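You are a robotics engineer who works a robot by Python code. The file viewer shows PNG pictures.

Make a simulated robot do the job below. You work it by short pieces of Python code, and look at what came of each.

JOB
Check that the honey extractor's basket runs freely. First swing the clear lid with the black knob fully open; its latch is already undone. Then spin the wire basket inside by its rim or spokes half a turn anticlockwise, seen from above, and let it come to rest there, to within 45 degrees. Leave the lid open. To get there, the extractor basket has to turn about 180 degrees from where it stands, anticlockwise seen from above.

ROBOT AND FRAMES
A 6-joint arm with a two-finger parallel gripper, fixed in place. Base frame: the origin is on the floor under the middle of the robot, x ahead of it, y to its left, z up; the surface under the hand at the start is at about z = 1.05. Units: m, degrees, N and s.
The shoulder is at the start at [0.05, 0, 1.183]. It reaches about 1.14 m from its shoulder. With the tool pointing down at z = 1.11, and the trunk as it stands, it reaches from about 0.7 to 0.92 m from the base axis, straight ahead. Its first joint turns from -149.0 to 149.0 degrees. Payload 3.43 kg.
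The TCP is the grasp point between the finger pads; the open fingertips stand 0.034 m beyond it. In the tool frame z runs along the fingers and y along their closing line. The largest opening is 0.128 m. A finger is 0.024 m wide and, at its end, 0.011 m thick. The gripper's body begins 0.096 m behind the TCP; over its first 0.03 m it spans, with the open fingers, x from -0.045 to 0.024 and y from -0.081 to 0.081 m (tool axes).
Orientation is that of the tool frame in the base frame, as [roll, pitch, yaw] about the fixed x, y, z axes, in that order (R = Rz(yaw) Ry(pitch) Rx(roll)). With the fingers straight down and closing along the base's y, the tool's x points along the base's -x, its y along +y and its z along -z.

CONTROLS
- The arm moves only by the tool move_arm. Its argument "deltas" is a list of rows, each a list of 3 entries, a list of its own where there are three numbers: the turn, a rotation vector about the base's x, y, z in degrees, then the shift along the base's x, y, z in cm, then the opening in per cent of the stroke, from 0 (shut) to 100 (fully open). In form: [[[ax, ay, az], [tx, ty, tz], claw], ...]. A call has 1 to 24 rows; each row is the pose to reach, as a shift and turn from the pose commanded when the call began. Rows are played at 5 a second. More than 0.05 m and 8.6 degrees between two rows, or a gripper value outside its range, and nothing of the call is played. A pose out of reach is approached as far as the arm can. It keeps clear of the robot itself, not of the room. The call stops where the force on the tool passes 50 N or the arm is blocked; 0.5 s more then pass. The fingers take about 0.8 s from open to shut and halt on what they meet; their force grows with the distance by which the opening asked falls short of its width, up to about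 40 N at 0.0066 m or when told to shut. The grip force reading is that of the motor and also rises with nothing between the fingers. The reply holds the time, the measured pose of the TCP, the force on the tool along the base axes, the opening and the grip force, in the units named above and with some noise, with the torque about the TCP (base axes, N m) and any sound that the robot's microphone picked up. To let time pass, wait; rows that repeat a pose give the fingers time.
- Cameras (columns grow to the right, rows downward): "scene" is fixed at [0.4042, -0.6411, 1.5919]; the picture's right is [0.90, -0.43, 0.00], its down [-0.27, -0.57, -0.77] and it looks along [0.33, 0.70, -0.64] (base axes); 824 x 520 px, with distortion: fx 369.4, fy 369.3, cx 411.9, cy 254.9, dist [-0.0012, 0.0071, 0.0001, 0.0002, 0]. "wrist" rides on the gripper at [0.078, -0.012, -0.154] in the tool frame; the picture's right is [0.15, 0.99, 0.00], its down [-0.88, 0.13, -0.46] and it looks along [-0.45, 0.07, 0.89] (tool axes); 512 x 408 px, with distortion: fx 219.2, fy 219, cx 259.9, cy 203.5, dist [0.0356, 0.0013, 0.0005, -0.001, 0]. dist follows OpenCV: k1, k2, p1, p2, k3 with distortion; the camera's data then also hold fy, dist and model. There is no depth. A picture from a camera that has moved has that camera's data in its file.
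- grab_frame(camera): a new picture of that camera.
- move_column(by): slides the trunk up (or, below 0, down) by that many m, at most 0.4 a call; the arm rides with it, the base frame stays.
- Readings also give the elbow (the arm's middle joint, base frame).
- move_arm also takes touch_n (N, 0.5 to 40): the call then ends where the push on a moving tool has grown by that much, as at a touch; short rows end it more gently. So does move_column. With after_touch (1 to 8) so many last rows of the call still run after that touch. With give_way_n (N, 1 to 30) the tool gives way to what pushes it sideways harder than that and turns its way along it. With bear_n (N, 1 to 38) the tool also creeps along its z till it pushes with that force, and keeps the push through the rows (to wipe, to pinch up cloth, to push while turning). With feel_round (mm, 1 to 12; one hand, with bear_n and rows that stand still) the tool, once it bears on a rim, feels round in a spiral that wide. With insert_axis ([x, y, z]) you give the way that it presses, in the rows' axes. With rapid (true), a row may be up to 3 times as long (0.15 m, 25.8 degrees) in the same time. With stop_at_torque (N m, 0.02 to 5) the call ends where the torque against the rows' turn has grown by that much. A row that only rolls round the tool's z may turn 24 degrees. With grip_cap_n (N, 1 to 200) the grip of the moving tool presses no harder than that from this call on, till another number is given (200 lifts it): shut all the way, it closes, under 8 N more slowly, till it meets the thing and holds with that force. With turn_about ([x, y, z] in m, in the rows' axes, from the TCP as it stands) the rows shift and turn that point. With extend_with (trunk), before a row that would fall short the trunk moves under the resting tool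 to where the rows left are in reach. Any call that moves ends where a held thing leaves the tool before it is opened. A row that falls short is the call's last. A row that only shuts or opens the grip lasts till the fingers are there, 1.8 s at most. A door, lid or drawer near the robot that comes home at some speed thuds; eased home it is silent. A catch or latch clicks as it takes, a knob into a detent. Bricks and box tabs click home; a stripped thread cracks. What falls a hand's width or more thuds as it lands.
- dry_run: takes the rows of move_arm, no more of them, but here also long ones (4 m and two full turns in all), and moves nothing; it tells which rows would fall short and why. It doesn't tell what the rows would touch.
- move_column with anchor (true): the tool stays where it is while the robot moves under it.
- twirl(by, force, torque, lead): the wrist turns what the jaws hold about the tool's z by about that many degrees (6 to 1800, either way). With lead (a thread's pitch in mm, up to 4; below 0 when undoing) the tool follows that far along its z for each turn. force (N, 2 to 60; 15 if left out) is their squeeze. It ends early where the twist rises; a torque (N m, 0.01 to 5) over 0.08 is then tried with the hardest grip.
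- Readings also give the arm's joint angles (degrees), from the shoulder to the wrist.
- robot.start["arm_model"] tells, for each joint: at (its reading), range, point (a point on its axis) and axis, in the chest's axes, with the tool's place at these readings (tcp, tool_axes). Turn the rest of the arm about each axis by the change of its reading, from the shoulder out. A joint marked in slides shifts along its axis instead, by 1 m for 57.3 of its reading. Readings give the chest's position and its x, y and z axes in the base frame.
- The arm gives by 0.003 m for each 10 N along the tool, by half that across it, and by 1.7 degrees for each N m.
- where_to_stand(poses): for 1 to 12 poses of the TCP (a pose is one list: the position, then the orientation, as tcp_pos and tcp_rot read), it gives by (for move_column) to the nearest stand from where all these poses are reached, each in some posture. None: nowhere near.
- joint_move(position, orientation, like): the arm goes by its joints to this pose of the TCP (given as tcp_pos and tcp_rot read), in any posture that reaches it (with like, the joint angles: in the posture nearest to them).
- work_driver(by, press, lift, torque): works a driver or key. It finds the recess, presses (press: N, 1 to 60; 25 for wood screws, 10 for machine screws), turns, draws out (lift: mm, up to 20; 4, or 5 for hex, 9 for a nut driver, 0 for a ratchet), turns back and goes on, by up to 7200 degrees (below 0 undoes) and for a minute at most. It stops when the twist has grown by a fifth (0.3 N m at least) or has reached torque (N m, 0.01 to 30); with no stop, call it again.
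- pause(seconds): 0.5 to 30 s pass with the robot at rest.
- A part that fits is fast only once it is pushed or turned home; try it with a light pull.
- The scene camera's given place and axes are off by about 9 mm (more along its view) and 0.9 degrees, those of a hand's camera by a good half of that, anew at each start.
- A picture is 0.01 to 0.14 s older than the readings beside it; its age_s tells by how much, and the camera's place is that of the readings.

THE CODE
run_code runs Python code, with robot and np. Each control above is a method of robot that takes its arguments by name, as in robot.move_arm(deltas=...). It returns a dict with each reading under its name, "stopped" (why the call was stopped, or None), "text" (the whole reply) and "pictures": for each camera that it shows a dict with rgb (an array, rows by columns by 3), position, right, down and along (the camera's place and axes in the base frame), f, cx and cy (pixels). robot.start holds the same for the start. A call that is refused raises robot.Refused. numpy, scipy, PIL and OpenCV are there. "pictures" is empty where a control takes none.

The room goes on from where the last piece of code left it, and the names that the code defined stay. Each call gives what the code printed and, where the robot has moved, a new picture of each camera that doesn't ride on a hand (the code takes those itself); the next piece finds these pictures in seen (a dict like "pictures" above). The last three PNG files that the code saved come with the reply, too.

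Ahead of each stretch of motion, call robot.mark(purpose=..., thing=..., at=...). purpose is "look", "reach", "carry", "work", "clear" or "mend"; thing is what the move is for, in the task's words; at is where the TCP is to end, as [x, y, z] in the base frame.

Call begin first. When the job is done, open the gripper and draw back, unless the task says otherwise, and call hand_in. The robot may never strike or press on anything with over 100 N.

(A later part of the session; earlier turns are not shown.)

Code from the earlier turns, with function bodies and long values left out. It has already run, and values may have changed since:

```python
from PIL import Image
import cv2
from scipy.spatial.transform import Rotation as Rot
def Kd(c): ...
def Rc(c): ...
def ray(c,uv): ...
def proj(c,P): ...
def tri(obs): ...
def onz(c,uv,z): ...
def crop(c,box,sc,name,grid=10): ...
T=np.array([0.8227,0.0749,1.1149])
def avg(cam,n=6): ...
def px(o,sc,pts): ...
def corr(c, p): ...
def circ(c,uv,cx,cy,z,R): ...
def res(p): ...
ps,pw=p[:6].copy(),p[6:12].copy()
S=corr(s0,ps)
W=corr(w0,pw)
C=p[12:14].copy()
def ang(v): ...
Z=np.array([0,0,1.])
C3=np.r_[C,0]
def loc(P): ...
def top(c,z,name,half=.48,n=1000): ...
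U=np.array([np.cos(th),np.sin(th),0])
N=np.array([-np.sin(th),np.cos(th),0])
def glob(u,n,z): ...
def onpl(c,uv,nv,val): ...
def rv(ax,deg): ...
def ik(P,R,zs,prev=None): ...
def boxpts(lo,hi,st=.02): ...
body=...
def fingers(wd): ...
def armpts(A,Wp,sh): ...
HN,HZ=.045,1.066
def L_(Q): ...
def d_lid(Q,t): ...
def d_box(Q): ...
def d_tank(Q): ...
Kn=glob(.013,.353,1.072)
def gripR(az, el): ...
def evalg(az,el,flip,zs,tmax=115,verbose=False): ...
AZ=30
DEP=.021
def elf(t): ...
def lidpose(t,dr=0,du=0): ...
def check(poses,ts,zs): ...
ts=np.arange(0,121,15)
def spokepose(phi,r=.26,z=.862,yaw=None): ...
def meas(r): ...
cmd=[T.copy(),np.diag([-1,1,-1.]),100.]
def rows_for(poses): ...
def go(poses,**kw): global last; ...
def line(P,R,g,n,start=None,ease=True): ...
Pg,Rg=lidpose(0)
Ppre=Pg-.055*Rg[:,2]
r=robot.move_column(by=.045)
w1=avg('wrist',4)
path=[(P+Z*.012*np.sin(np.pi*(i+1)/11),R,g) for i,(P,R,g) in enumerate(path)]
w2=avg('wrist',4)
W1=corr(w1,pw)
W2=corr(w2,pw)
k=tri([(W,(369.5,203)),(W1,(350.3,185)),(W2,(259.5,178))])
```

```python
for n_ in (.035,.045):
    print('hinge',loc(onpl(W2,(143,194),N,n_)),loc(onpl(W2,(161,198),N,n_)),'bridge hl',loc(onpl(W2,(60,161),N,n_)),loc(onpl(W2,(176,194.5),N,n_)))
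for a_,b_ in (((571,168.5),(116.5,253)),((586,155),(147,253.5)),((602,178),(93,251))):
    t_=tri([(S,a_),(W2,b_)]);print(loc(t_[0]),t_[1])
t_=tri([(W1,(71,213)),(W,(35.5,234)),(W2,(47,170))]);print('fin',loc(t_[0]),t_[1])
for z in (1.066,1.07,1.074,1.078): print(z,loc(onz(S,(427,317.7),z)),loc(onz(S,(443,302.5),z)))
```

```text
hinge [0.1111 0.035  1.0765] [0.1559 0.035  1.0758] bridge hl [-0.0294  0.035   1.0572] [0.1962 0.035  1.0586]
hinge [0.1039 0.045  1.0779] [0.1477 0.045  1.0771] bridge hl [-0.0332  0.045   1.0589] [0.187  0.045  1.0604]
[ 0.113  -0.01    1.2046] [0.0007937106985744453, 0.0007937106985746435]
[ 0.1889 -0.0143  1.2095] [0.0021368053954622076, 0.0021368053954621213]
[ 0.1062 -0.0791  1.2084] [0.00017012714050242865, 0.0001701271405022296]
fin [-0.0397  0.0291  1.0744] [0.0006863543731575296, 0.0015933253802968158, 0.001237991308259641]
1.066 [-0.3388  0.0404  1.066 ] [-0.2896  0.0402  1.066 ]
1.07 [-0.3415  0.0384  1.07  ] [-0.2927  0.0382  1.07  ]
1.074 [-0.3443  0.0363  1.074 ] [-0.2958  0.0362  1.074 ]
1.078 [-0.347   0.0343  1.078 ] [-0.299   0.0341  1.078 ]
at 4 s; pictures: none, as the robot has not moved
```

```python
HN,HZ=.037,1.074;Kn=np.array([.8215,.179,1.0722]);DEP=.019
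Pg,Rg=lidpose(0)
robot.mark(purpose='reach',thing='black knob of the clear lid',at=Pg.tolist())
go(line(Pg,Rg,38,6)+[(Pg,Rg,0)],grip_cap_n=25)
w3=avg('wrist',3);crop(w3,(170,110,350,280),6,'a.png')
```

```text
t: 6.6
tcp_pos: [0.8051, 0.1793, 1.0831]
tcp_rot: [-179.6, 55.0, 174.3]
ft_force: [-0.5, -4.3, -0.4]
moment: [-0.01, 0.03, -0.02]
gripper_width: 0.0308
grasp_force: 15.9
joint angles: [-19.9, 89.5, 0.0, 4.0, -32.2, -42.2, 40.4]
elbow: [0.5115, 0.166, 1.2262]
joints allow a turn about the tool's z of: [130.0, -210.0]
trunk travel left (down, up): [-0.703, 0.007]
chest position: [-0.0008, -0.0002, 1.2277]
chest axes: [[1.0, 0.0, 0.0001], [0.0, 1.0, 0.0003], [-0.0001, -0.0003, 1.0]]
stopped None err mm [-0.9 -1.3  0. ] deg [-0.2  0.  -0.2]
at 7 s; pictures: scene, a.png
```

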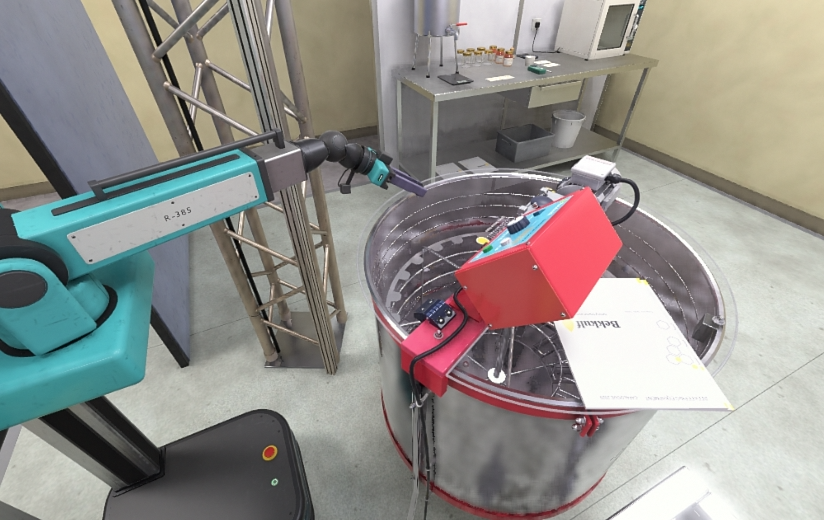

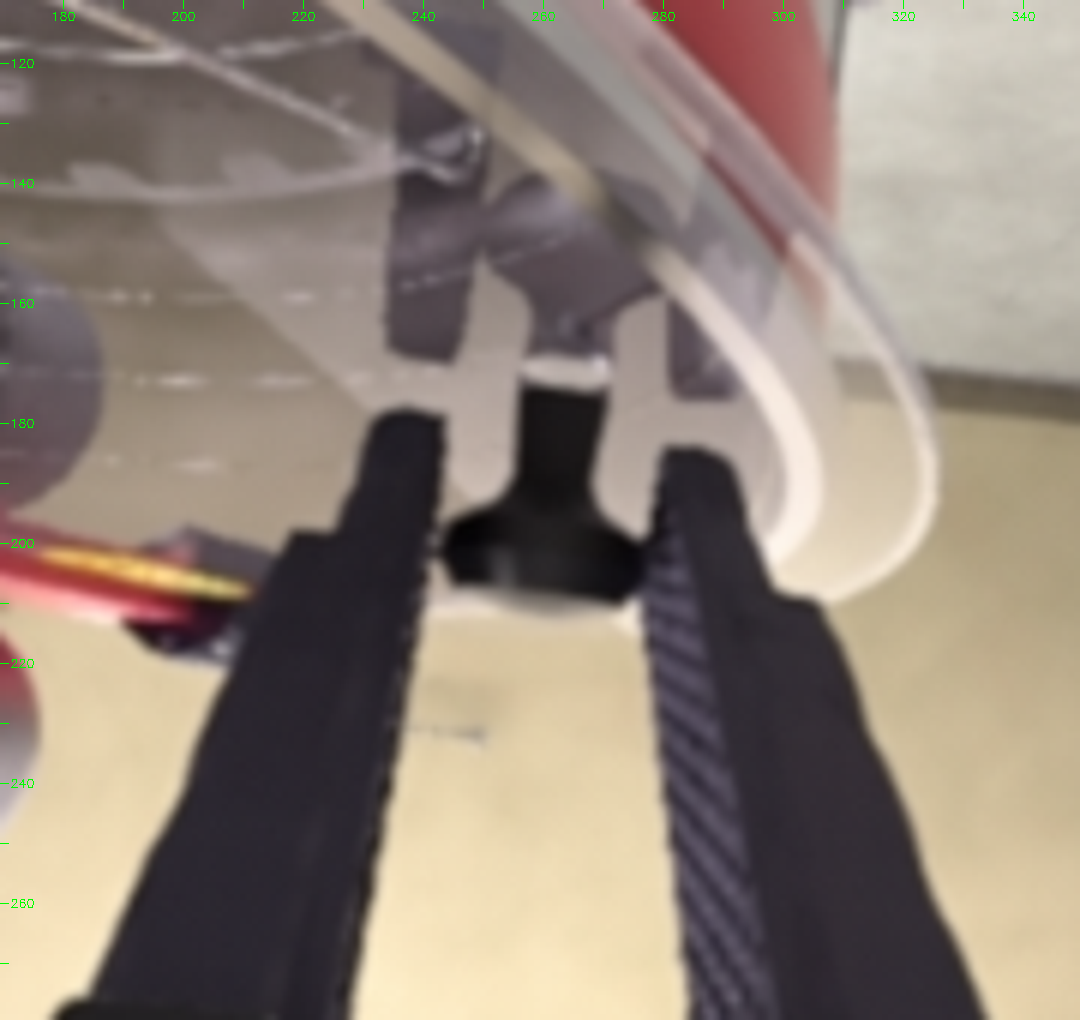

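```python
Kn=Kn+[0,-.001,0]
def arc(t0,t1,n):
    s=np.arange(1,n+1)/n;s=.6*s+.4*(3*s*s-2*s**3)
    return [lidpose(t0+(t1-t0)*x)+(0,) for x in s]
def lidF(r,t):
    M=rv(U,t);F=np.array(r['ft_force']);print('F u/radial/tangent',np.round([F@U,F@M@N,F@M@Z],1))
robot.mark(purpose='work',thing='clear lid with the black knob',at=lidpose(105)[0].tolist())
r=go(arc(0,40,14));lidF(r,40)
w4=avg('wrist',3);crop(w4,(170,110,350,280),6,'a.png')
```

```text
t: 9.8
tcp_pos: [0.8355, 0.1082, 1.2837]
tcp_rot: [138.2, 33.7, 141.1]
ft_force: [-4.4, 0.4, -6.7]
moment: [-0.02, 0.16, 0.14]
gripper_width: 0.0308
grasp_force: 23.4
joint angles: [-4.2, 109.0, 0.0, 6.9, 13.7, -59.1, 28.3]
elbow: [0.5573, 0.0359, 1.4051]
joints allow a turn about the tool's z of: [140.0, -200.0]
trunk travel left (down, up): [-0.703, 0.007]
chest position: [-0.0007, 0.0002, 1.2277]
chest axes: [[1.0, 0.0, 0.0], [0.0, 1.0, -0.0001], [0.0, 0.0001, 1.0]]
stopped None err mm [-1.6  1.2 -3.1] deg [-0.1  0.4  0.5]
F u/radial/tangent [-3.8 -2.6 -6.5]
at 10 s; pictures: scene, a.png
```

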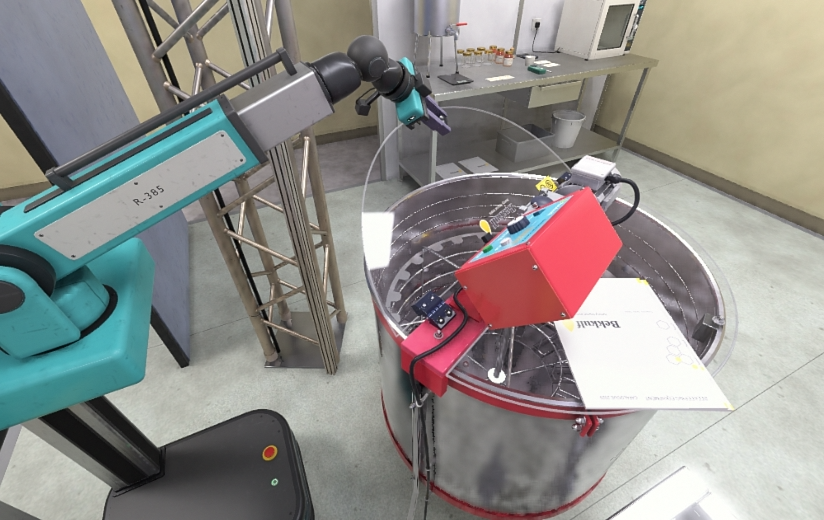

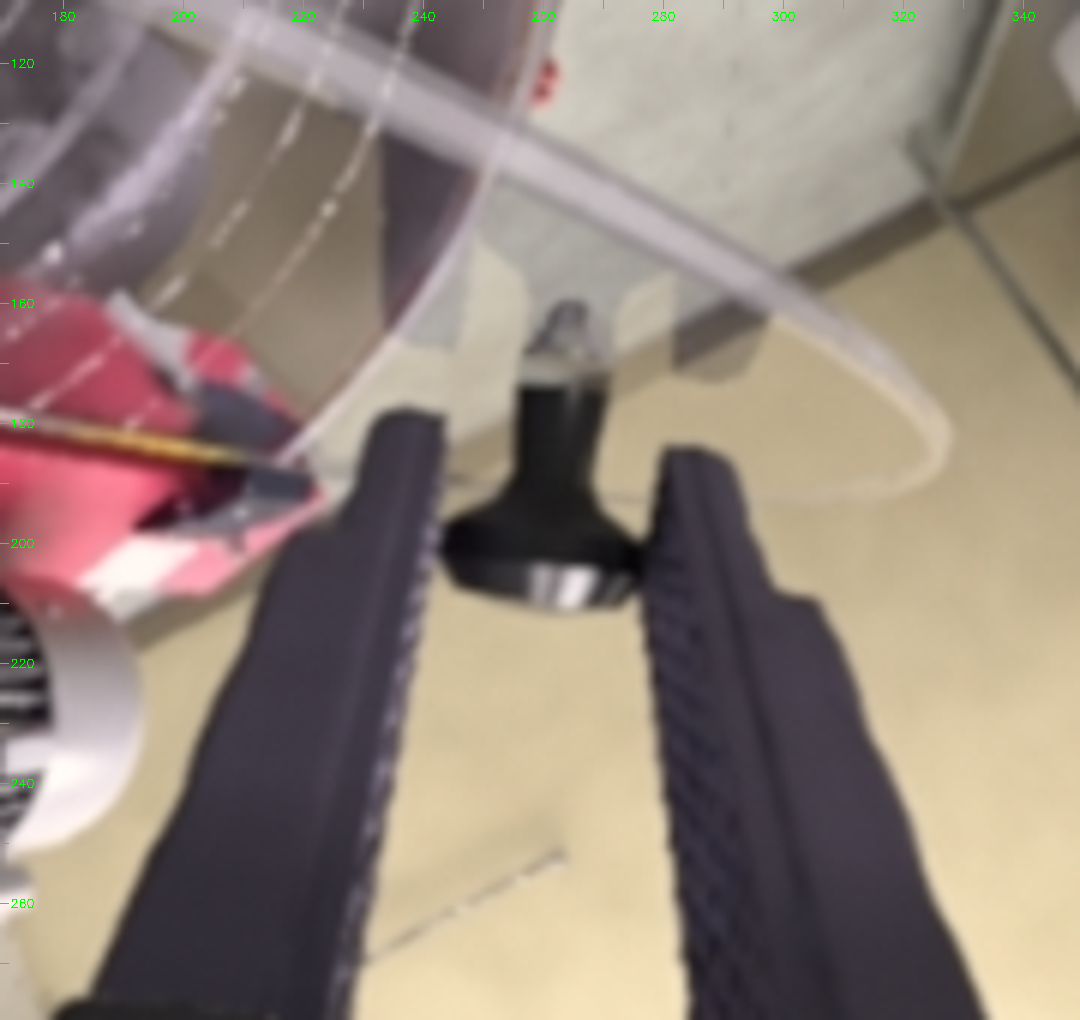

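```python
Kn=Kn-.001*U-.0008*N
r=go(arc(40,88,16));lidF(r,88)
w5=avg('wrist',3);crop(w5,(0,0,512,408),2.5,'a.png',20)
```

```text
t: 13.4
tcp_pos: [0.9301, -0.1068, 1.3995]
tcp_rot: [119.5, -4.3, 125.8]
ft_force: [-2.6, 2.0, 0.5]
moment: [0.09, -0.14, 0.04]
gripper_width: 0.0308
grasp_force: 23.4
joint angles: [18.6, 111.1, 0.0, 16.3, 49.2, -74.4, 40.9]
elbow: [0.6734, -0.207, 1.4802]
joints allow a turn about the tool's z of: [130.0, -210.0]
trunk travel left (down, up): [-0.703, 0.007]
chest position: [-0.0007, 0.0009, 1.2282]
chest axes: [[1.0, 0.0, 0.0005], [0.0, 1.0, -0.0004], [-0.0005, 0.0004, 1.0]]
stopped None err mm [-1.4  1.5  2.1] deg [-0.  -0.3  0.3]
F u/radial/tangent [-1.6  0.6 -2.9]
at 13 s; pictures: scene, a.png
```

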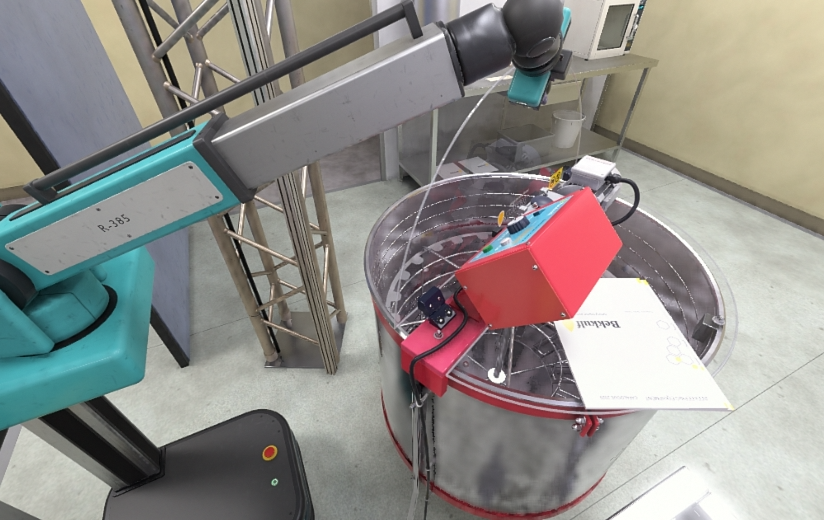

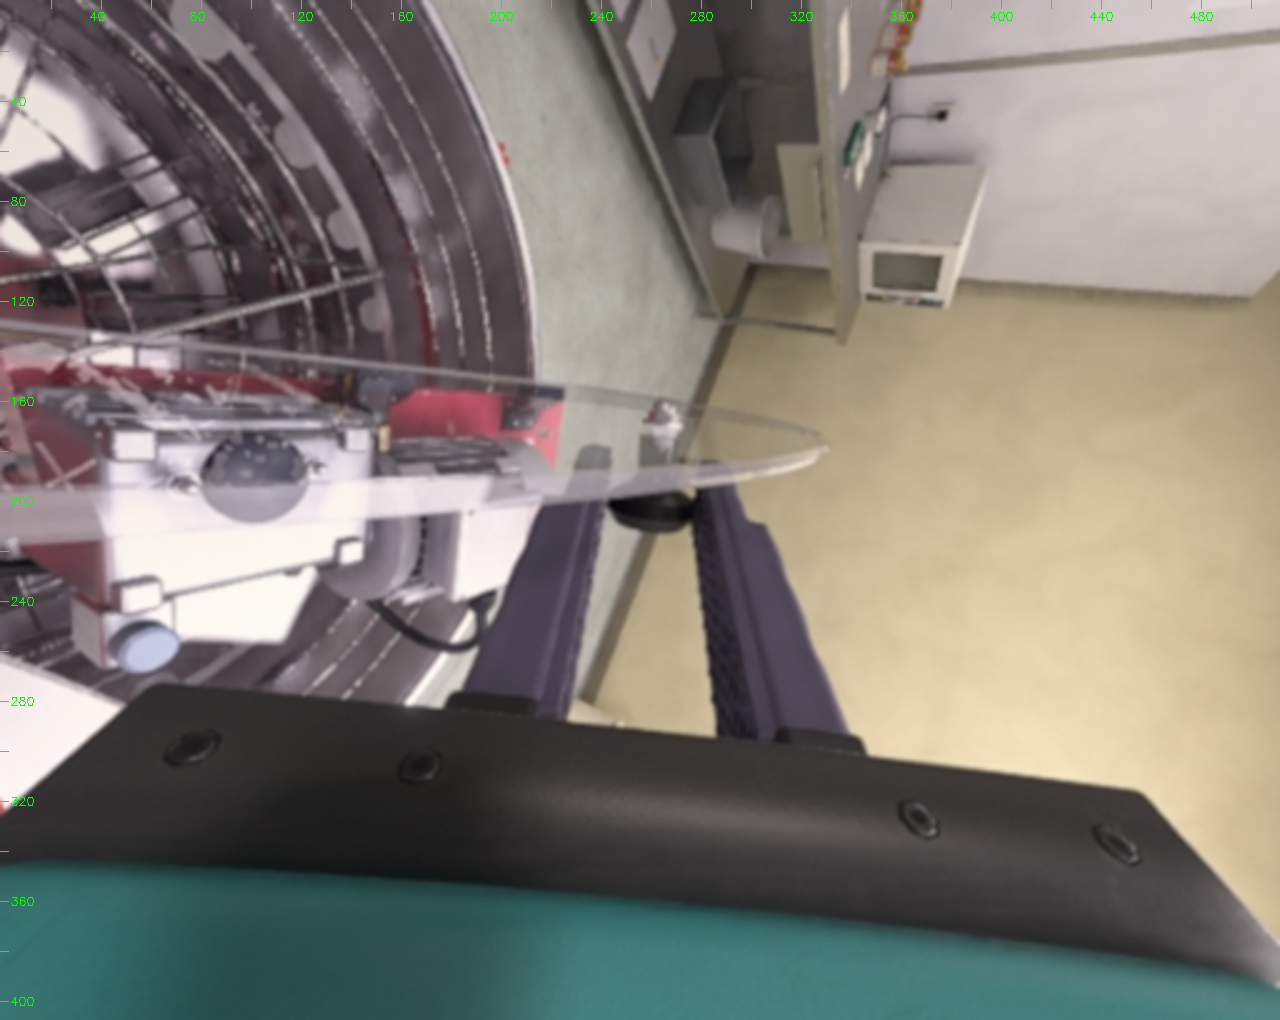

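```python
ts=np.arange(90,113,2.)
path=[lidpose(t,dr=.001)+(0,) for t in ts]
check([x[:2] for x in path[::3]+path[-1:]],list(ts[::3])+[ts[-1]],1.228)
print(robot.dry_run(deltas=rows_for(path))['text'])
def lidang(r):
    P,R=meas(r);k=loc(P+DEP*R[:,2]);k0=loc(Kn)
    return np.degrees(np.arctan2(k[2]-HZ,k[1]-HN)-np.arctan2(k0[2]-HZ,k0[1]-HN))
r=go(path,touch_n=6);t=lidang(r);print(t);lidF(r,t)
w6=avg('wrist',3);crop(w6,(0,0,512,408),2.5,'a.png',20)
```

```text
90 [ 0.936 -0.118  1.399] [ 19.4 110.9  16.9  50.  -75.   42.1] lid arm/body 0.066 0.024 box 0.099 tank 0.298 0.407
96 [ 0.95  -0.149  1.397] [ 21.5 109.8  18.2  53.1 -76.3  44.5] lid arm/body 0.060 0.021 box 0.081 tank 0.291 0.394
102 [ 0.963 -0.179  1.391] [ 23.5 108.5  19.6  56.4 -77.8  46.9] lid arm/body 0.054 0.019 box 0.068 tank 0.282 0.376
108 [ 0.977 -0.209  1.382] [ 25.5 106.8  21.1  60.4 -79.8  49. ] lid arm/body 0.047 0.019 box 0.063 tank 0.271 0.354
112 [ 0.985 -0.229  1.374] [ 26.7 105.6  22.1  62.9 -81.1  50.4] lid arm/body 0.042 0.019 box 0.062 tank 0.263 0.337
would fall short: row 12 (row 12: joint 3 at its end (1 is at the shoulder); short by 0.01 m and 2.0 degrees; no clear posture reaches the last pose from here; it does with the tool turned by [15.0, -22.0, -13.0] degrees about the base axes; with extend_with the robot looks for a place from which the rows are in reach)
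t: 17.2
tcp_pos: [0.9599, -0.1727, 1.3943]
tcp_rot: [117.3, -16.2, 123.7]
ft_force: [-3.0, 1.2, 2.4]
moment: [-0.04, -0.2, 0.13]
gripper_width: 0.0308
grasp_force: 23.7
joint angles: [23.3, 108.6, 0.0, 19.3, 56.6, -77.5, 46.3]
elbow: [0.7117, -0.2839, 1.4723]
joints allow a turn about the tool's z of: [120.0, -220.0]
trunk travel left (down, up): [-0.704, 0.006]
chest position: [-0.0007, 0.0009, 1.2281]
chest axes: [[1.0, 0.0, 0.0005], [0.0, 1.0, -0.0003], [-0.0005, 0.0003, 1.0]]
stopped in row 8: the force on the tool changed by as much as was asked; the commanded pose now lies on the row's line, as far along as the tool got
stopped stopped in row 8: the force on the tool changed by as much as was asked; the commanded pose now lies on the row's line, as far along as the tool got err mm [-25.5  55.9  19.9] deg [-9.4 -4.8  0.3]
100.56977291763152
F u/radial/tangent [-2.2  1.9 -2.7]
at 17 s; pictures: scene, a.png
```

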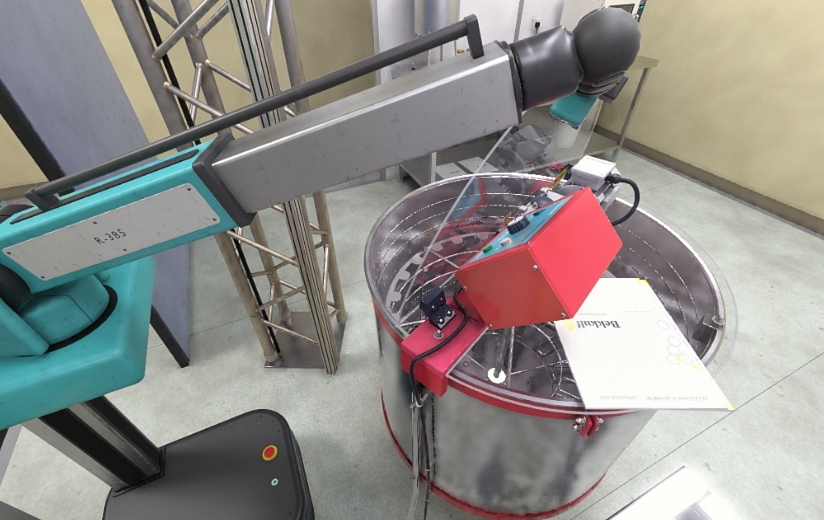

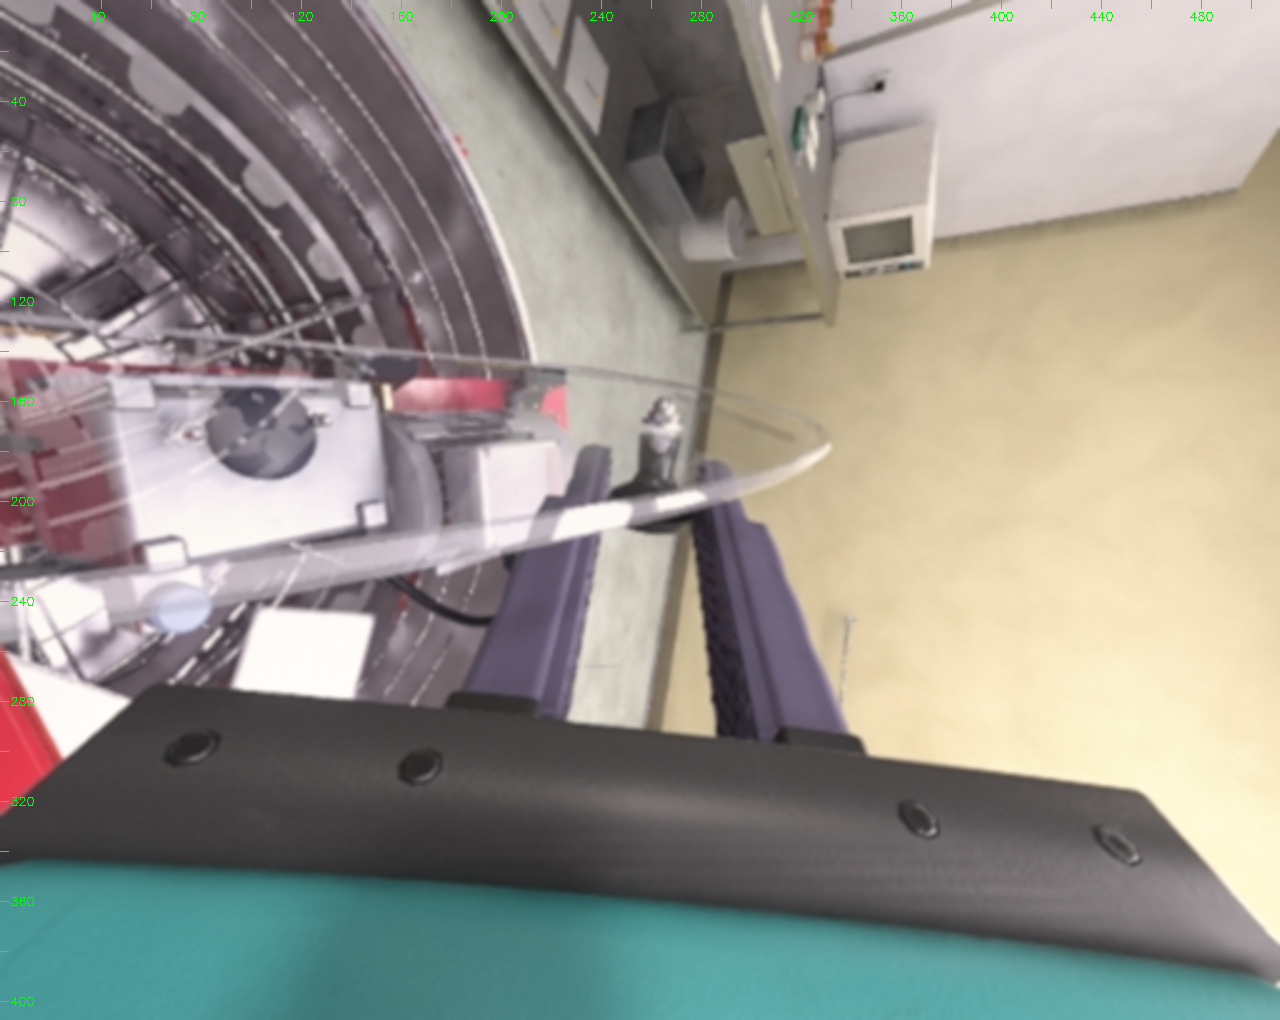

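```python
tan=rv(U,t)@Z
Pm,Rm=cmd[0].copy(),cmd[1].copy()
r=go([(Pm+tan*d,Rm,0) for d in (.0008,.0016,.0025)]);t2=lidang(r);print(t2);lidF(r,t2)
print('moved mm',(meas(r)[0]-Pm)@tan*1000)
W5=corr(w5,pw);W6=corr(w6,pw)
for a_,b_ in (((53.5,177.5),(54,156.5)),((142,175),(143,157.5))):
    t_=tri([(W5,a_),(W6,b_)]);print(loc(t_[0]),t_[1])
```

```text
t: 18.1
tcp_pos: [0.9599, -0.1727, 1.3943]
tcp_rot: [117.3, -16.2, 123.7]
ft_force: [-1.0, 2.9, 6.4]
moment: [-0.16, -0.15, 0.21]
gripper_width: 0.0302
grasp_force: 23.6
joint angles: [23.3, 108.6, 0.0, 19.3, 56.6, -77.5, 46.4]
elbow: [0.7117, -0.2839, 1.4723]
joints allow a turn about the tool's z of: [120.0, -220.0]
trunk travel left (down, up): [-0.704, 0.006]
chest position: [-0.0009, 0.001, 1.2282]
chest axes: [[1.0, 0.0, 0.0007], [0.0, 1.0, -0.0004], [-0.0007, 0.0004, 1.0]]
stopped None err mm [-1.   2.2  0.5] deg [0. 0. 0.]
100.56977291763152
F u/radial/tangent [ 0.3  5.7 -4.2]
moved mm 0.0
[-0.0294  0.02    1.1541] [0.001043641385737685, 0.001043641385737966]
[0.0761 0.0192 1.1509] [0.0004896593911736372, 0.0004896593911731564]
at 18 s; pictures: scene
```

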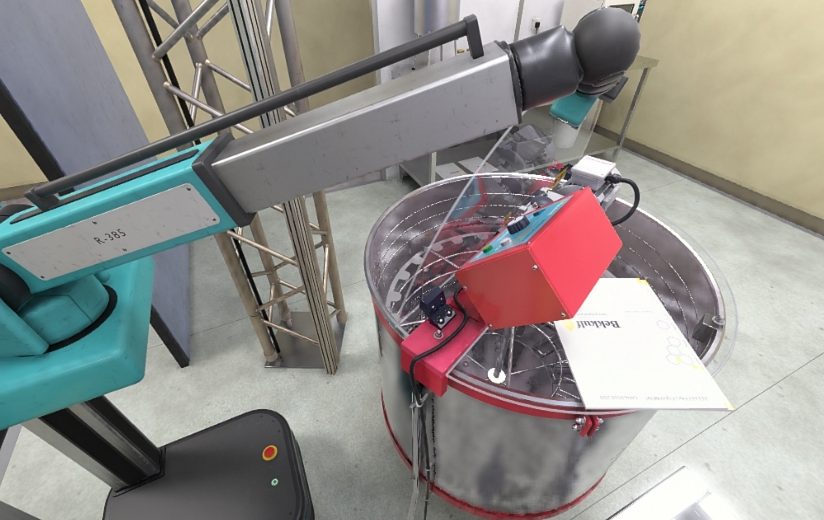

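```python
M=rv(U,t);Pl,Rl=lidpose(t,dr=.001)
d=meas(r)[0]-Pl;print('meas-plan u/rad/tan mm',np.array([d@U,d@M@N,d@M@Z])*1000,Rot.from_matrix(meas(r)[1]@Rl.T).as_rotvec(degrees=True))
w7=avg('wrist',4);s7=avg('scene',4)
print(w6['position'],w7['position'],w6['along'],w7['along'])
def g32(c,b): return cv2.cvtColor(c['rgb'],cv2.COLOR_RGB2GRAY)[b[1]:b[3],b[0]:b[2]].astype(np.float32)
for b in ((0,0,180,120),(260,0,400,130),(250,150,280,195)):
    print(b,cv2.phaseCorrelate(g32(w6,b),g32(w7,b)))
crop(s7,(390,270,480,350),10,'a.png');crop(s7,(470,90,630,260),6,'b.png')
ims=[cv2.resize(c['rgb'][150:250,215:305],None,fx=4,fy=4,interpolation=cv2.INTER_CUBIC) for c in (w4,w5,w6,w7)]
Image.fromarray(np.hstack(ims)).save('c.png')
```

```text
meas-plan u/rad/tan mm [-0.3181  1.5286  0.2467] [ 1.0039 -0.1161  0.3409]
[ 0.8112 -0.2057  1.4736] [ 0.8112 -0.2056  1.4736] [ 0.8704  0.1757 -0.46  ] [ 0.8705  0.175  -0.46  ]
(0, 0, 180, 120) ((-0.05424207441264173, -0.06837009916939252), 0.9495988058160852)
(260, 0, 400, 130) ((0.025555529867816063, 0.24993436078850095), 0.9990145640118132)
(250, 150, 280, 195) ((0.020231420064343197, 0.48788616130777385), 1.005599449299)
at 18 s; pictures: a.png, b.png, c.png
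```

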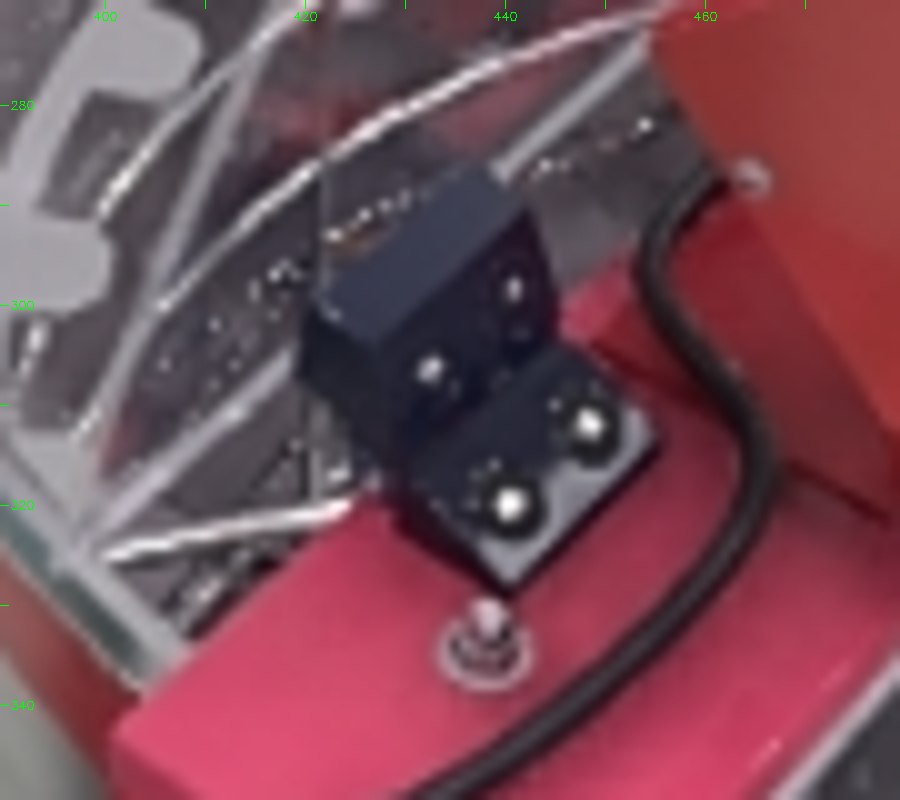

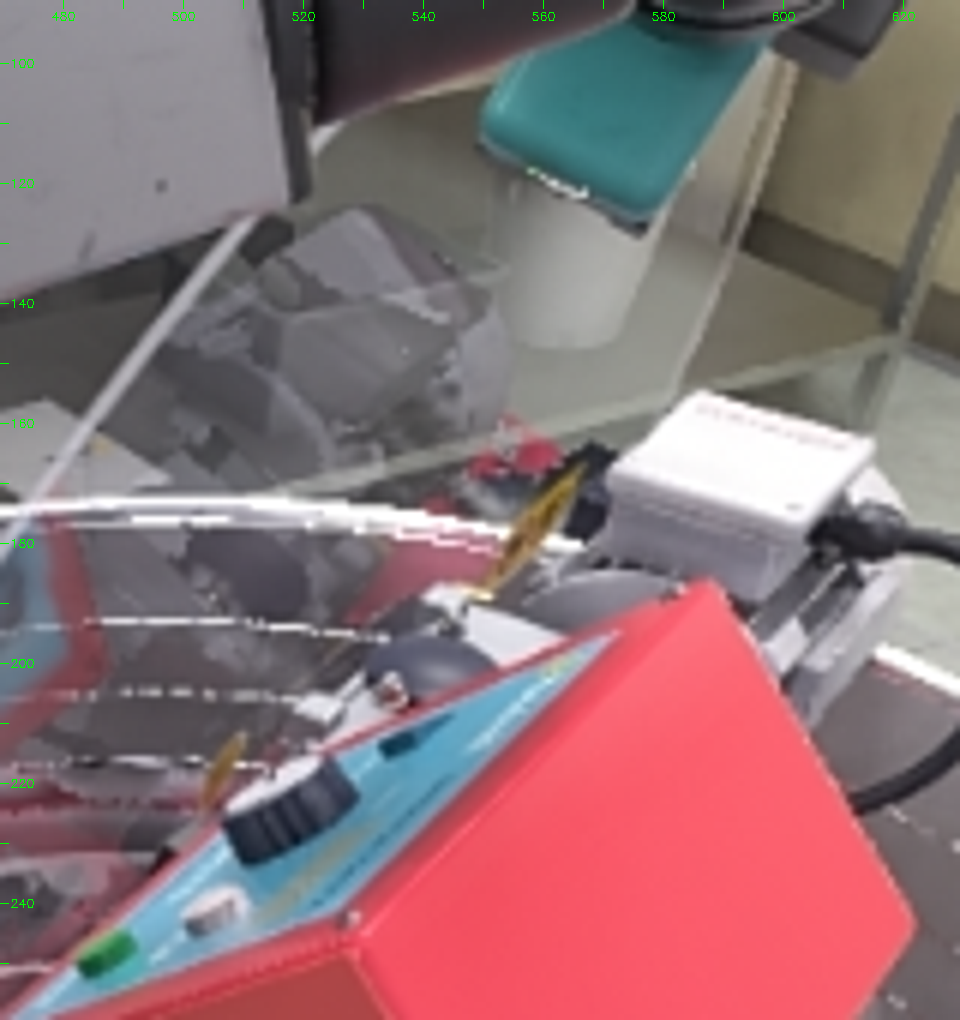

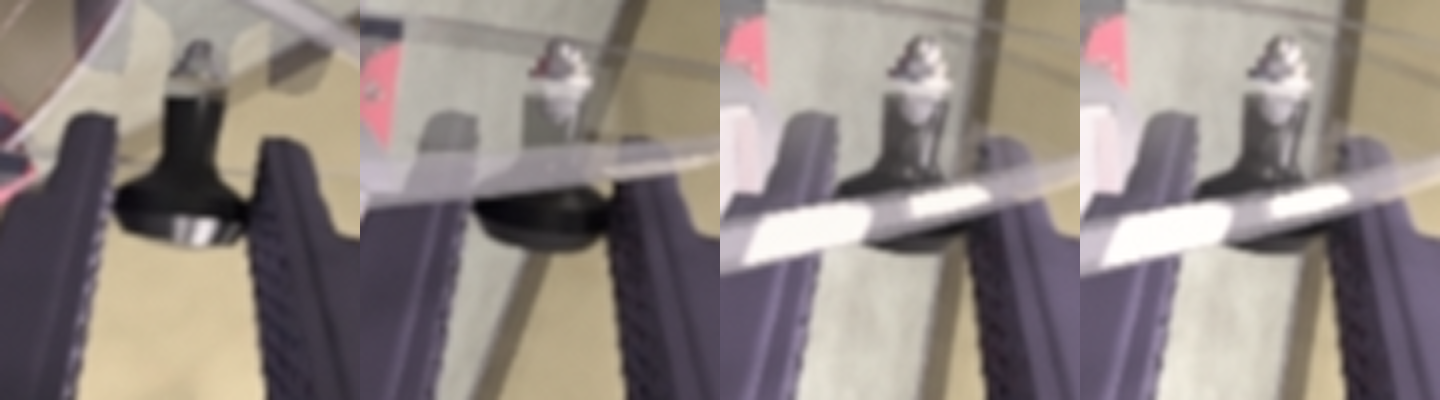

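```python
cmd[0],cmd[1]=lidpose(t+.45,dr=.001)
ts=t+.45+.4*np.arange(1,24)
r=go([lidpose(x,dr=.0025)+(0,) for x in ts],touch_n=9);t=lidang(r);print(t);lidF(r,t)
w8=avg('wrist',3);crop(w8,(0,0,512,408),2.5,'a.png',20)
```

```text
t: 19.4
tcp_pos: [0.9601, -0.1732, 1.3942]
tcp_rot: [117.3, -17.6, 124.0]
ft_force: [-2.0, 3.6, 2.5]
moment: [-0.06, -0.01, 0.22]
gripper_width: 0.0302
grasp_force: 23.9
joint angles: [23.5, 108.4, 0.0, 19.5, 57.4, -78.2, 47.1]
elbow: [0.7098, -0.2868, 1.4696]
joints allow a turn about the tool's z of: [120.0, -220.0]
trunk travel left (down, up): [-0.703, 0.007]
chest position: [-0.0008, 0.0011, 1.2281]
chest axes: [[1.0, 0.0, 0.0006], [0.0, 1.0, -0.0005], [-0.0006, 0.0005, 1.0]]
stopped in row 4: the force on the tool changed by as much as was asked; the commanded pose now lies on the row's line, as far along as the tool got
stopped stopped in row 4: the force on the tool changed by as much as was asked; the commanded pose now lies on the row's line, as far along as the tool got err mm [-21.6  47.3  14.7] deg [-6.6 -3.3  0.6]
100.61586837562076
F u/radial/tangent [-0.3  1.7 -4.5]
at 19 s; pictures: scene, a.png
```

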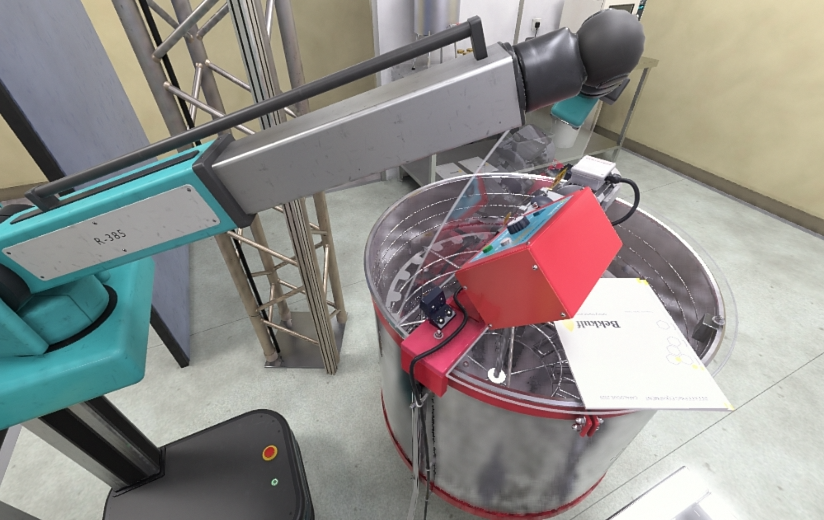

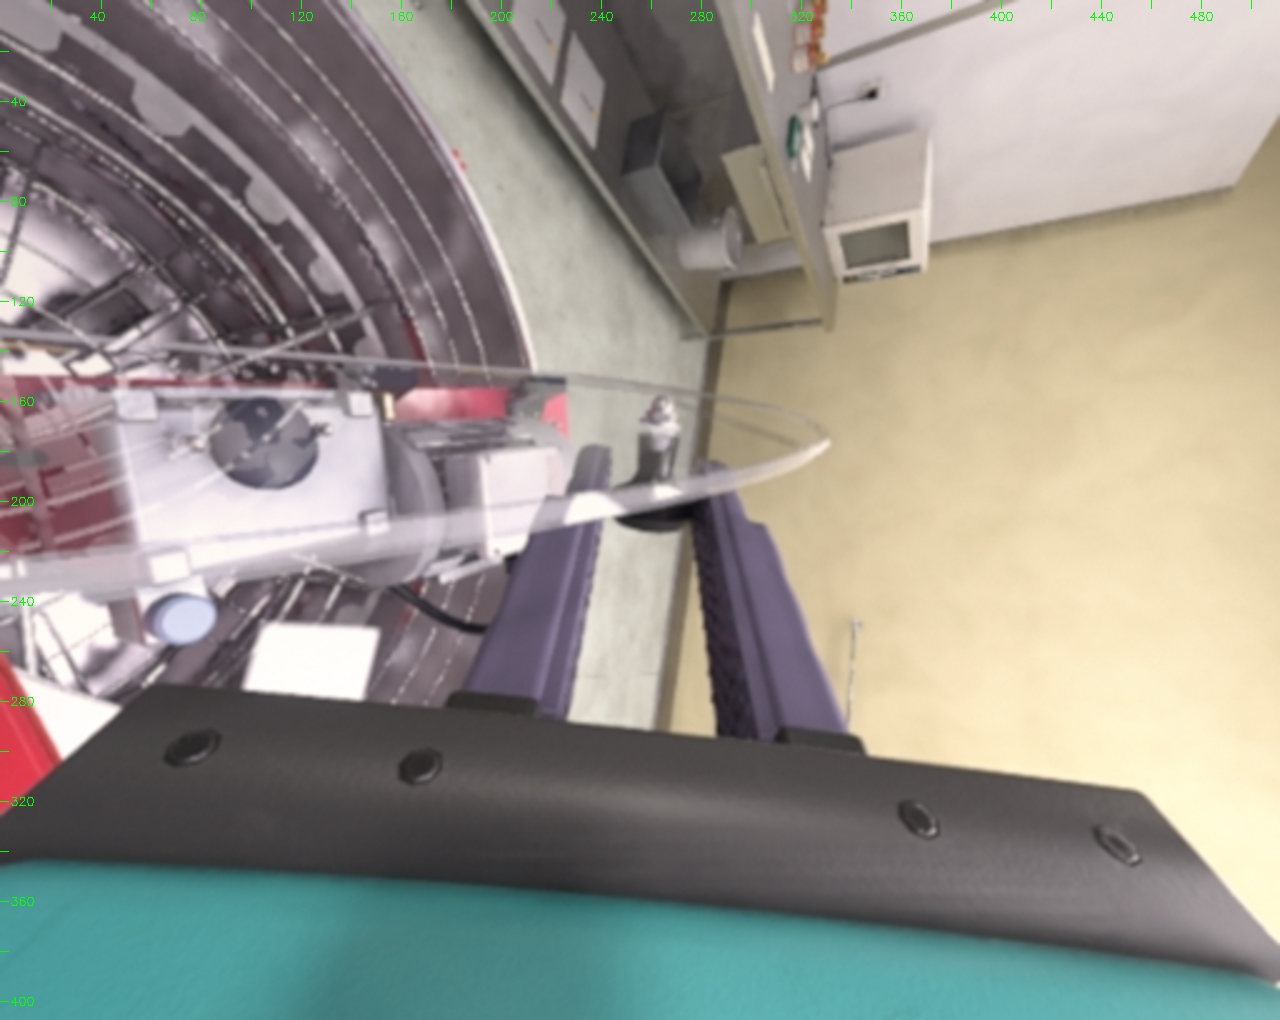

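```python
TL=100.6
def er(phi): return np.array([np.cos(np.radians(phi)),np.sin(np.radians(phi)),0])
def spk(obs,phi):
    out=[]
    for c,uv in obs:
        P=onpl(c,uv,er(phi+90),0);out.append((round((P-C3)@er(phi),3),round(P[2],3)))
    return np.array(out).tolist()
obs=[(W,(188,181.5)),(W,(312.5,158.5)),(W2,(110,60)),(W2,(160,50)),(S,(424.5,247)),(S,(459,267.5))]
for phi in (107,108,109): print(phi,spk(obs,phi))
obs=[(W,(141,175)),(W,(157.5,2)),(W2,(82,48)),(W2,(50,1)),(S,(400,325)),(S,(424,320.3))]
for phi in (167,168,169): print(phi,spk(obs,phi))
from scipy.interpolate import CubicSpline,PchipInterpolator
def spline(way,n,start=None):
    way=[tuple(start or cmd)]+way;R0=way[0][1]
    X=np.array([np.r_[P,Rot.from_matrix(R@R0.T).as_rotvec(),g] for P,R,g in way])
    d=np.maximum(np.linalg.norm(np.diff(X[:,:3],axis=0),axis=1)/.03,np.degrees(np.linalg.norm(np.diff(X[:,3:6],axis=0),axis=1))/7)
    s=np.r_[0,np.cumsum(d)];f_=PchipInterpolator(s/s[-1],X)
    x=np.arange(1,n+1)/n;x=.6*x+.4*(3*x*x-2*x**3)
    return [(v[:3],Rot.from_rotvec(v[3:6]).as_matrix()@R0,float(np.clip(v[6],0,100))) for v in f_(x)]
def check2(path,zs=1.228,start=None):
    q=np.array(last['joint angles']);prev=np.r_[q[:2],q[3:]];Pp,Rp,_=start or cmd
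    for P,R,g in path:
        q,A,Wp,sh=ik(P,R,zs,prev);prev=q;ap=armpts(A,Wp,sh);bp=body@R.T+P;fp=fingers(g*.00128)@R.T+P;al=np.vstack([ap,bp,fp])
        print(P.round(3),round(g),q.round(0),'lid %.3f %.3f %.3f box %.3f tank %.3f %.3f step %.3f %.1f'%(d_lid(ap,TL),d_lid(bp,TL),d_lid(fp,TL),d_box(al),d_tank(ap),d_tank(np.vstack([bp,fp])),np.linalg.norm(P-Pp),np.degrees(Rot.from_matrix(R@Rp.T).magnitude())));Pp,Rp=P,R
P0,R0=cmd[0].copy(),cmd[1].copy()
Pa,Ra=spokepose(108,.23,1.13)
def mid(s): return Rot.from_rotvec(Rot.from_matrix(Ra@R0.T).as_rotvec()*s).as_matrix()@R0
print(np.degrees(Rot.from_matrix(Ra@R0.T).magnitude()))
P1=P0-.05*R0[:,2]+.008*Z
P2=P0-.11*R0[:,2]+.045*Z+.01*N
P3=glob(-.09,.07,1.47);P4=glob(-.03,.19,1.32)
path=spline([(P1,R0,42),(P2,mid(.03),42),(P3,mid(.2),42),(P4,mid(.62),42),(Pa,Ra,42)],23,start=(P0,R0,42))
check2(path)
```

```text
107 [[0.094, 0.843], [0.353, 0.811], [0.033, 0.858], [0.142, 0.854], [0.347, 0.841], [0.2, 0.849]]
108 [[0.096, 0.848], [0.349, 0.831], [0.034, 0.858], [0.145, 0.857], [0.341, 0.847], [0.197, 0.853]]
109 [[0.098, 0.854], [0.345, 0.85], [0.035, 0.859], [0.148, 0.86], [0.336, 0.854], [0.194, 0.856]]
167 [[0.037, 0.862], [0.296, 0.883], [0.04, 0.865], [0.109, 0.861], [0.315, 0.846], [0.252, 0.847]]
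168 [[0.036, 0.861], [0.298, 0.871], [0.039, 0.865], [0.107, 0.859], [0.316, 0.852], [0.253, 0.853]]
169 [[0.035, 0.859], [0.299, 0.858], [0.038, 0.864], [0.105, 0.857], [0.317, 0.859], [0.254, 0.858]]
64.2659278554373
[ 0.948 -0.185  1.403] 42 [ 25. 109.  19.  58. -79.  47.] lid 0.069 0.024 0.011 box 0.079 tank 0.288 0.380 step 0.019 0.0
[ 0.935 -0.197  1.415] 42 [ 26. 110.  19.  58. -81.  47.] lid 0.086 0.027 0.014 box 0.091 tank 0.295 0.383 step 0.021 0.0
[ 0.922 -0.208  1.431] 42 [ 27. 111.  19.  58. -82.  48.] lid 0.105 0.034 0.015 box 0.107 tank 0.305 0.389 step 0.024 0.0
[ 0.907 -0.22   1.457] 42 [ 28. 113.  19.  58. -85.  49.] lid 0.132 0.057 0.015 box 0.128 tank 0.320 0.406 step 0.032 0.4
[ 0.892 -0.229  1.481] 42 [ 29. 115.  20.  58. -87.  50.] lid 0.157 0.085 0.016 box 0.150 tank 0.333 0.424 step 0.030 0.8
[ 0.878 -0.229  1.487] 42 [ 29. 116.  19.  57. -88.  51.] lid 0.169 0.095 0.018 box 0.157 tank 0.339 0.429 step 0.015 1.2
[ 0.864 -0.207  1.484] 42 [ 28. 117.  18.  54. -89.  53.] lid 0.174 0.090 0.008 box 0.163 tank 0.345 0.432 step 0.027 2.3
[ 0.85  -0.169  1.479] 42 [ 25. 118.  17.  50. -89.  55.] lid 0.180 0.079 0.024 box 0.178 tank 0.351 0.438 step 0.040 3.3
[ 0.842 -0.131  1.472] 42 [ 22. 119.  16.  46. -90.  58.] lid 0.187 0.069 0.056 box 0.193 tank 0.357 0.442 step 0.039 3.7
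[ 0.842 -0.104  1.462] 42 [ 19. 120.  16.  41. -91.  61.] lid 0.192 0.068 0.077 box 0.184 tank 0.359 0.437 step 0.029 3.8
[ 0.842 -0.077  1.443] 42 [ 16. 120.  16.  36. -92.  63.] lid 0.189 0.072 0.096 box 0.170 tank 0.357 0.413 step 0.033 4.3
[ 0.843 -0.052  1.418] 42 [ 13. 119.  16.  31. -93.  65.] lid 0.179 0.082 0.114 box 0.155 tank 0.353 0.383 step 0.036 4.7
[ 0.844 -0.029  1.388] 42 [ 10. 117.  15.  27. -94.  67.] lid 0.168 0.097 0.130 box 0.142 tank 0.345 0.349 step 0.038 4.9
[ 0.845 -0.008  1.357] 42 [  7. 116.  15.  22. -95.  68.] lid 0.156 0.110 0.142 box 0.134 tank 0.334 0.316 step 0.037 4.8
[0.847 0.008 1.327] 42 [  5. 114.  15.  18. -95.  70.] lid 0.151 0.121 0.149 box 0.133 tank 0.322 0.286 step 0.034 4.5
[0.849 0.021 1.3  ] 42 [  3. 112.  16.  15. -96.  71.] lid 0.151 0.128 0.154 box 0.135 tank 0.309 0.259 step 0.030 4.1
[0.852 0.033 1.273] 42 [  1. 111.  16.  12. -97.  72.] lid 0.155 0.134 0.157 box 0.136 tank 0.295 0.233 step 0.030 3.9
[0.857 0.043 1.246] 42 [ -0. 109.  16.   9. -98.  73.] lid 0.162 0.138 0.158 box 0.140 tank 0.281 0.210 step 0.029 3.6
[0.862 0.052 1.22 ] 42 [ -2. 107.  17.   7. -98.  74.] lid 0.167 0.140 0.158 box 0.137 tank 0.268 0.188 step 0.028 3.4
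[0.867 0.059 1.194] 42 [ -3. 105.  17.   5. -99.  75.] lid 0.171 0.140 0.157 box 0.127 tank 0.255 0.169 step 0.027 3.1
[0.872 0.064 1.171] 42 [ -4. 103.  18.   3. -99.  76.] lid 0.173 0.139 0.154 box 0.119 tank 0.243 0.154 step 0.025 2.8
[0.877 0.067 1.149] 42 [  -4.  101.   18.    1. -100.   76.] lid 0.174 0.137 0.151 box 0.115 tank 0.232 0.142 step 0.022 2.5
[0.881 0.07  1.13 ] 42 [  -5.  100.   19.   -0. -100.   77.] lid 0.173 0.134 0.148 box 0.115 tank 0.223 0.135 step 0.020 2.1
at 19 s; pictures: none, as the robot has not moved
```

```python
Pa,Ra=spokepose(108.8,.23,1.0)
P2=P0-.10*R0[:,2]+.066*Z+.008*N
P3=glob(-.09,.06,1.485);P4=glob(-.02,.2,1.30)
path=spline([(P1,R0,38),(P2,mid(.03),38),(P3,mid(.2),38),(P4,mid(.65),38),(Pa,Ra,38)],24,start=(P0,R0,38))
check2(path)
assert min(d_lid(fingers(.049)@R.T+P,TL) for P,R,g in path[2:])>.013
robot.mark(purpose='clear',thing='clear lid with the black knob',at=P0.tolist())
go([(P0,R0,38)])
w9=avg('wrist',2);crop(w9,(0,0,512,408),2,'b.png',20)
assert last['gripper_width']>.044
robot.mark(purpose='reach',thing='spoke of the wire basket',at=spokepose(108.8,.23,.872)[0].tolist())
r=go(path)
w10=avg('wrist',4);crop(w10,(0,0,512,408),2.5,'a.png',20)
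```

```text
[ 0.946 -0.187  1.405] 38 [ 25. 109.  19.  58. -80.  47.] lid 0.071 0.025 0.012 box 0.080 tank 0.289 0.379 step 0.023 0.0
[ 0.931 -0.201  1.419] 38 [ 26. 110.  19.  58. -81.  47.] lid 0.091 0.028 0.015 box 0.095 tank 0.298 0.383 step 0.024 0.0
[ 0.918 -0.211  1.442] 38 [ 27. 112.  19.  58. -83.  48.] lid 0.114 0.040 0.015 box 0.118 tank 0.310 0.397 step 0.028 0.1
[ 0.907 -0.221  1.476] 38 [ 28. 114.  20.  58. -85.  50.] lid 0.145 0.072 0.013 box 0.148 tank 0.328 0.424 step 0.038 0.6
[ 0.895 -0.227  1.502] 38 [ 29. 116.  20.  57. -87.  51.] lid 0.170 0.100 0.031 box 0.173 tank 0.341 0.445 step 0.029 0.9
[ 0.879 -0.217  1.503] 38 [ 28. 117.  19.  56. -89.  53.] lid 0.179 0.104 0.029 box 0.177 tank 0.347 0.448 step 0.018 1.8
[ 0.859 -0.181  1.497] 38 [ 26. 119.  18.  51. -90.  55.] lid 0.187 0.094 0.020 box 0.186 tank 0.355 0.453 step 0.041 3.8
[ 0.847 -0.14   1.488] 38 [ 23. 120.  17.  46. -91.  59.] lid 0.195 0.083 0.053 box 0.203 tank 0.361 0.457 step 0.045 4.5
[ 0.846 -0.109  1.475] 38 [ 19. 120.  17.  41. -92.  61.] lid 0.199 0.077 0.075 box 0.196 tank 0.362 0.453 step 0.033 4.3
[ 0.847 -0.078  1.452] 38 [ 16. 120.  16.  36. -93.  63.] lid 0.194 0.077 0.096 box 0.179 tank 0.361 0.424 step 0.038 4.8
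[ 0.847 -0.047  1.422] 38 [ 12. 119.  16.  30. -94.  65.] lid 0.182 0.086 0.117 box 0.161 tank 0.355 0.389 step 0.043 5.1
[ 0.849 -0.019  1.387] 38 [  9. 117.  16.  25. -94.  67.] lid 0.170 0.104 0.137 box 0.146 tank 0.345 0.349 step 0.045 5.1
[0.85  0.004 1.35 ] 38 [  6. 115.  16.  20. -95.  69.] lid 0.158 0.119 0.150 box 0.138 tank 0.331 0.309 step 0.044 4.8
[0.852 0.021 1.314] 38 [  4. 113.  16.  17. -95.  70.] lid 0.152 0.129 0.156 box 0.137 tank 0.314 0.272 step 0.040 4.3
[0.853 0.031 1.28 ] 38 [  2. 111.  16.  14. -96.  71.] lid 0.150 0.132 0.157 box 0.136 tank 0.298 0.241 step 0.035 3.6
[0.855 0.039 1.246] 38 [  1. 109.  16.  11. -96.  72.] lid 0.154 0.134 0.157 box 0.138 tank 0.281 0.211 step 0.035 3.4
[0.858 0.047 1.211] 38 [ -1. 106.  16.   9. -96.  73.] lid 0.158 0.135 0.155 box 0.126 tank 0.264 0.184 step 0.035 3.1
[0.861 0.053 1.177] 38 [ -2. 104.  16.   7. -95.  73.] lid 0.161 0.134 0.153 box 0.117 tank 0.247 0.159 step 0.035 2.9
[0.864 0.058 1.143] 38 [ -3. 101.  16.   5. -95.  74.] lid 0.162 0.132 0.149 box 0.111 tank 0.231 0.140 step 0.034 2.6
[0.867 0.063 1.111] 38 [ -3.  99.  17.   4. -94.  75.] lid 0.162 0.129 0.149 box 0.113 tank 0.215 0.127 step 0.033 2.3
[0.87  0.065 1.08 ] 38 [ -4.  97.  17.   2. -94.  75.] lid 0.160 0.125 0.149 box 0.114 tank 0.201 0.123 step 0.031 2.0
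[0.873 0.067 1.05 ] 38 [ -4.  95.  17.   1. -93.  75.] lid 0.158 0.121 0.149 box 0.116 tank 0.185 0.123 step 0.029 1.7
[0.876 0.068 1.024] 38 [ -5.  93.  18.   1. -92.  76.] lid 0.155 0.116 0.149 box 0.117 tank 0.168 0.123 step 0.027 1.4
[0.878 0.069 1.   ] 38 [ -5.  91.  18.   0. -91.  76.] lid 0.151 0.112 0.149 box 0.117 tank 0.153 0.108 step 0.024 1.1
Traceback (most recent call last):
  File "code21", line 7, in <module>
    assert min(d_lid(fingers(.049)@R.T+P,TL) for P,R,g in path[2:])>.013
           ^^^^^^^^^^^^^^^^^^^^^^^^^^^^^^^^^^^^^^^^^^^^^^^^^^^^^^^^^^^^^
AssertionError
at 19 s; pictures: none, as the robot has not moved
```

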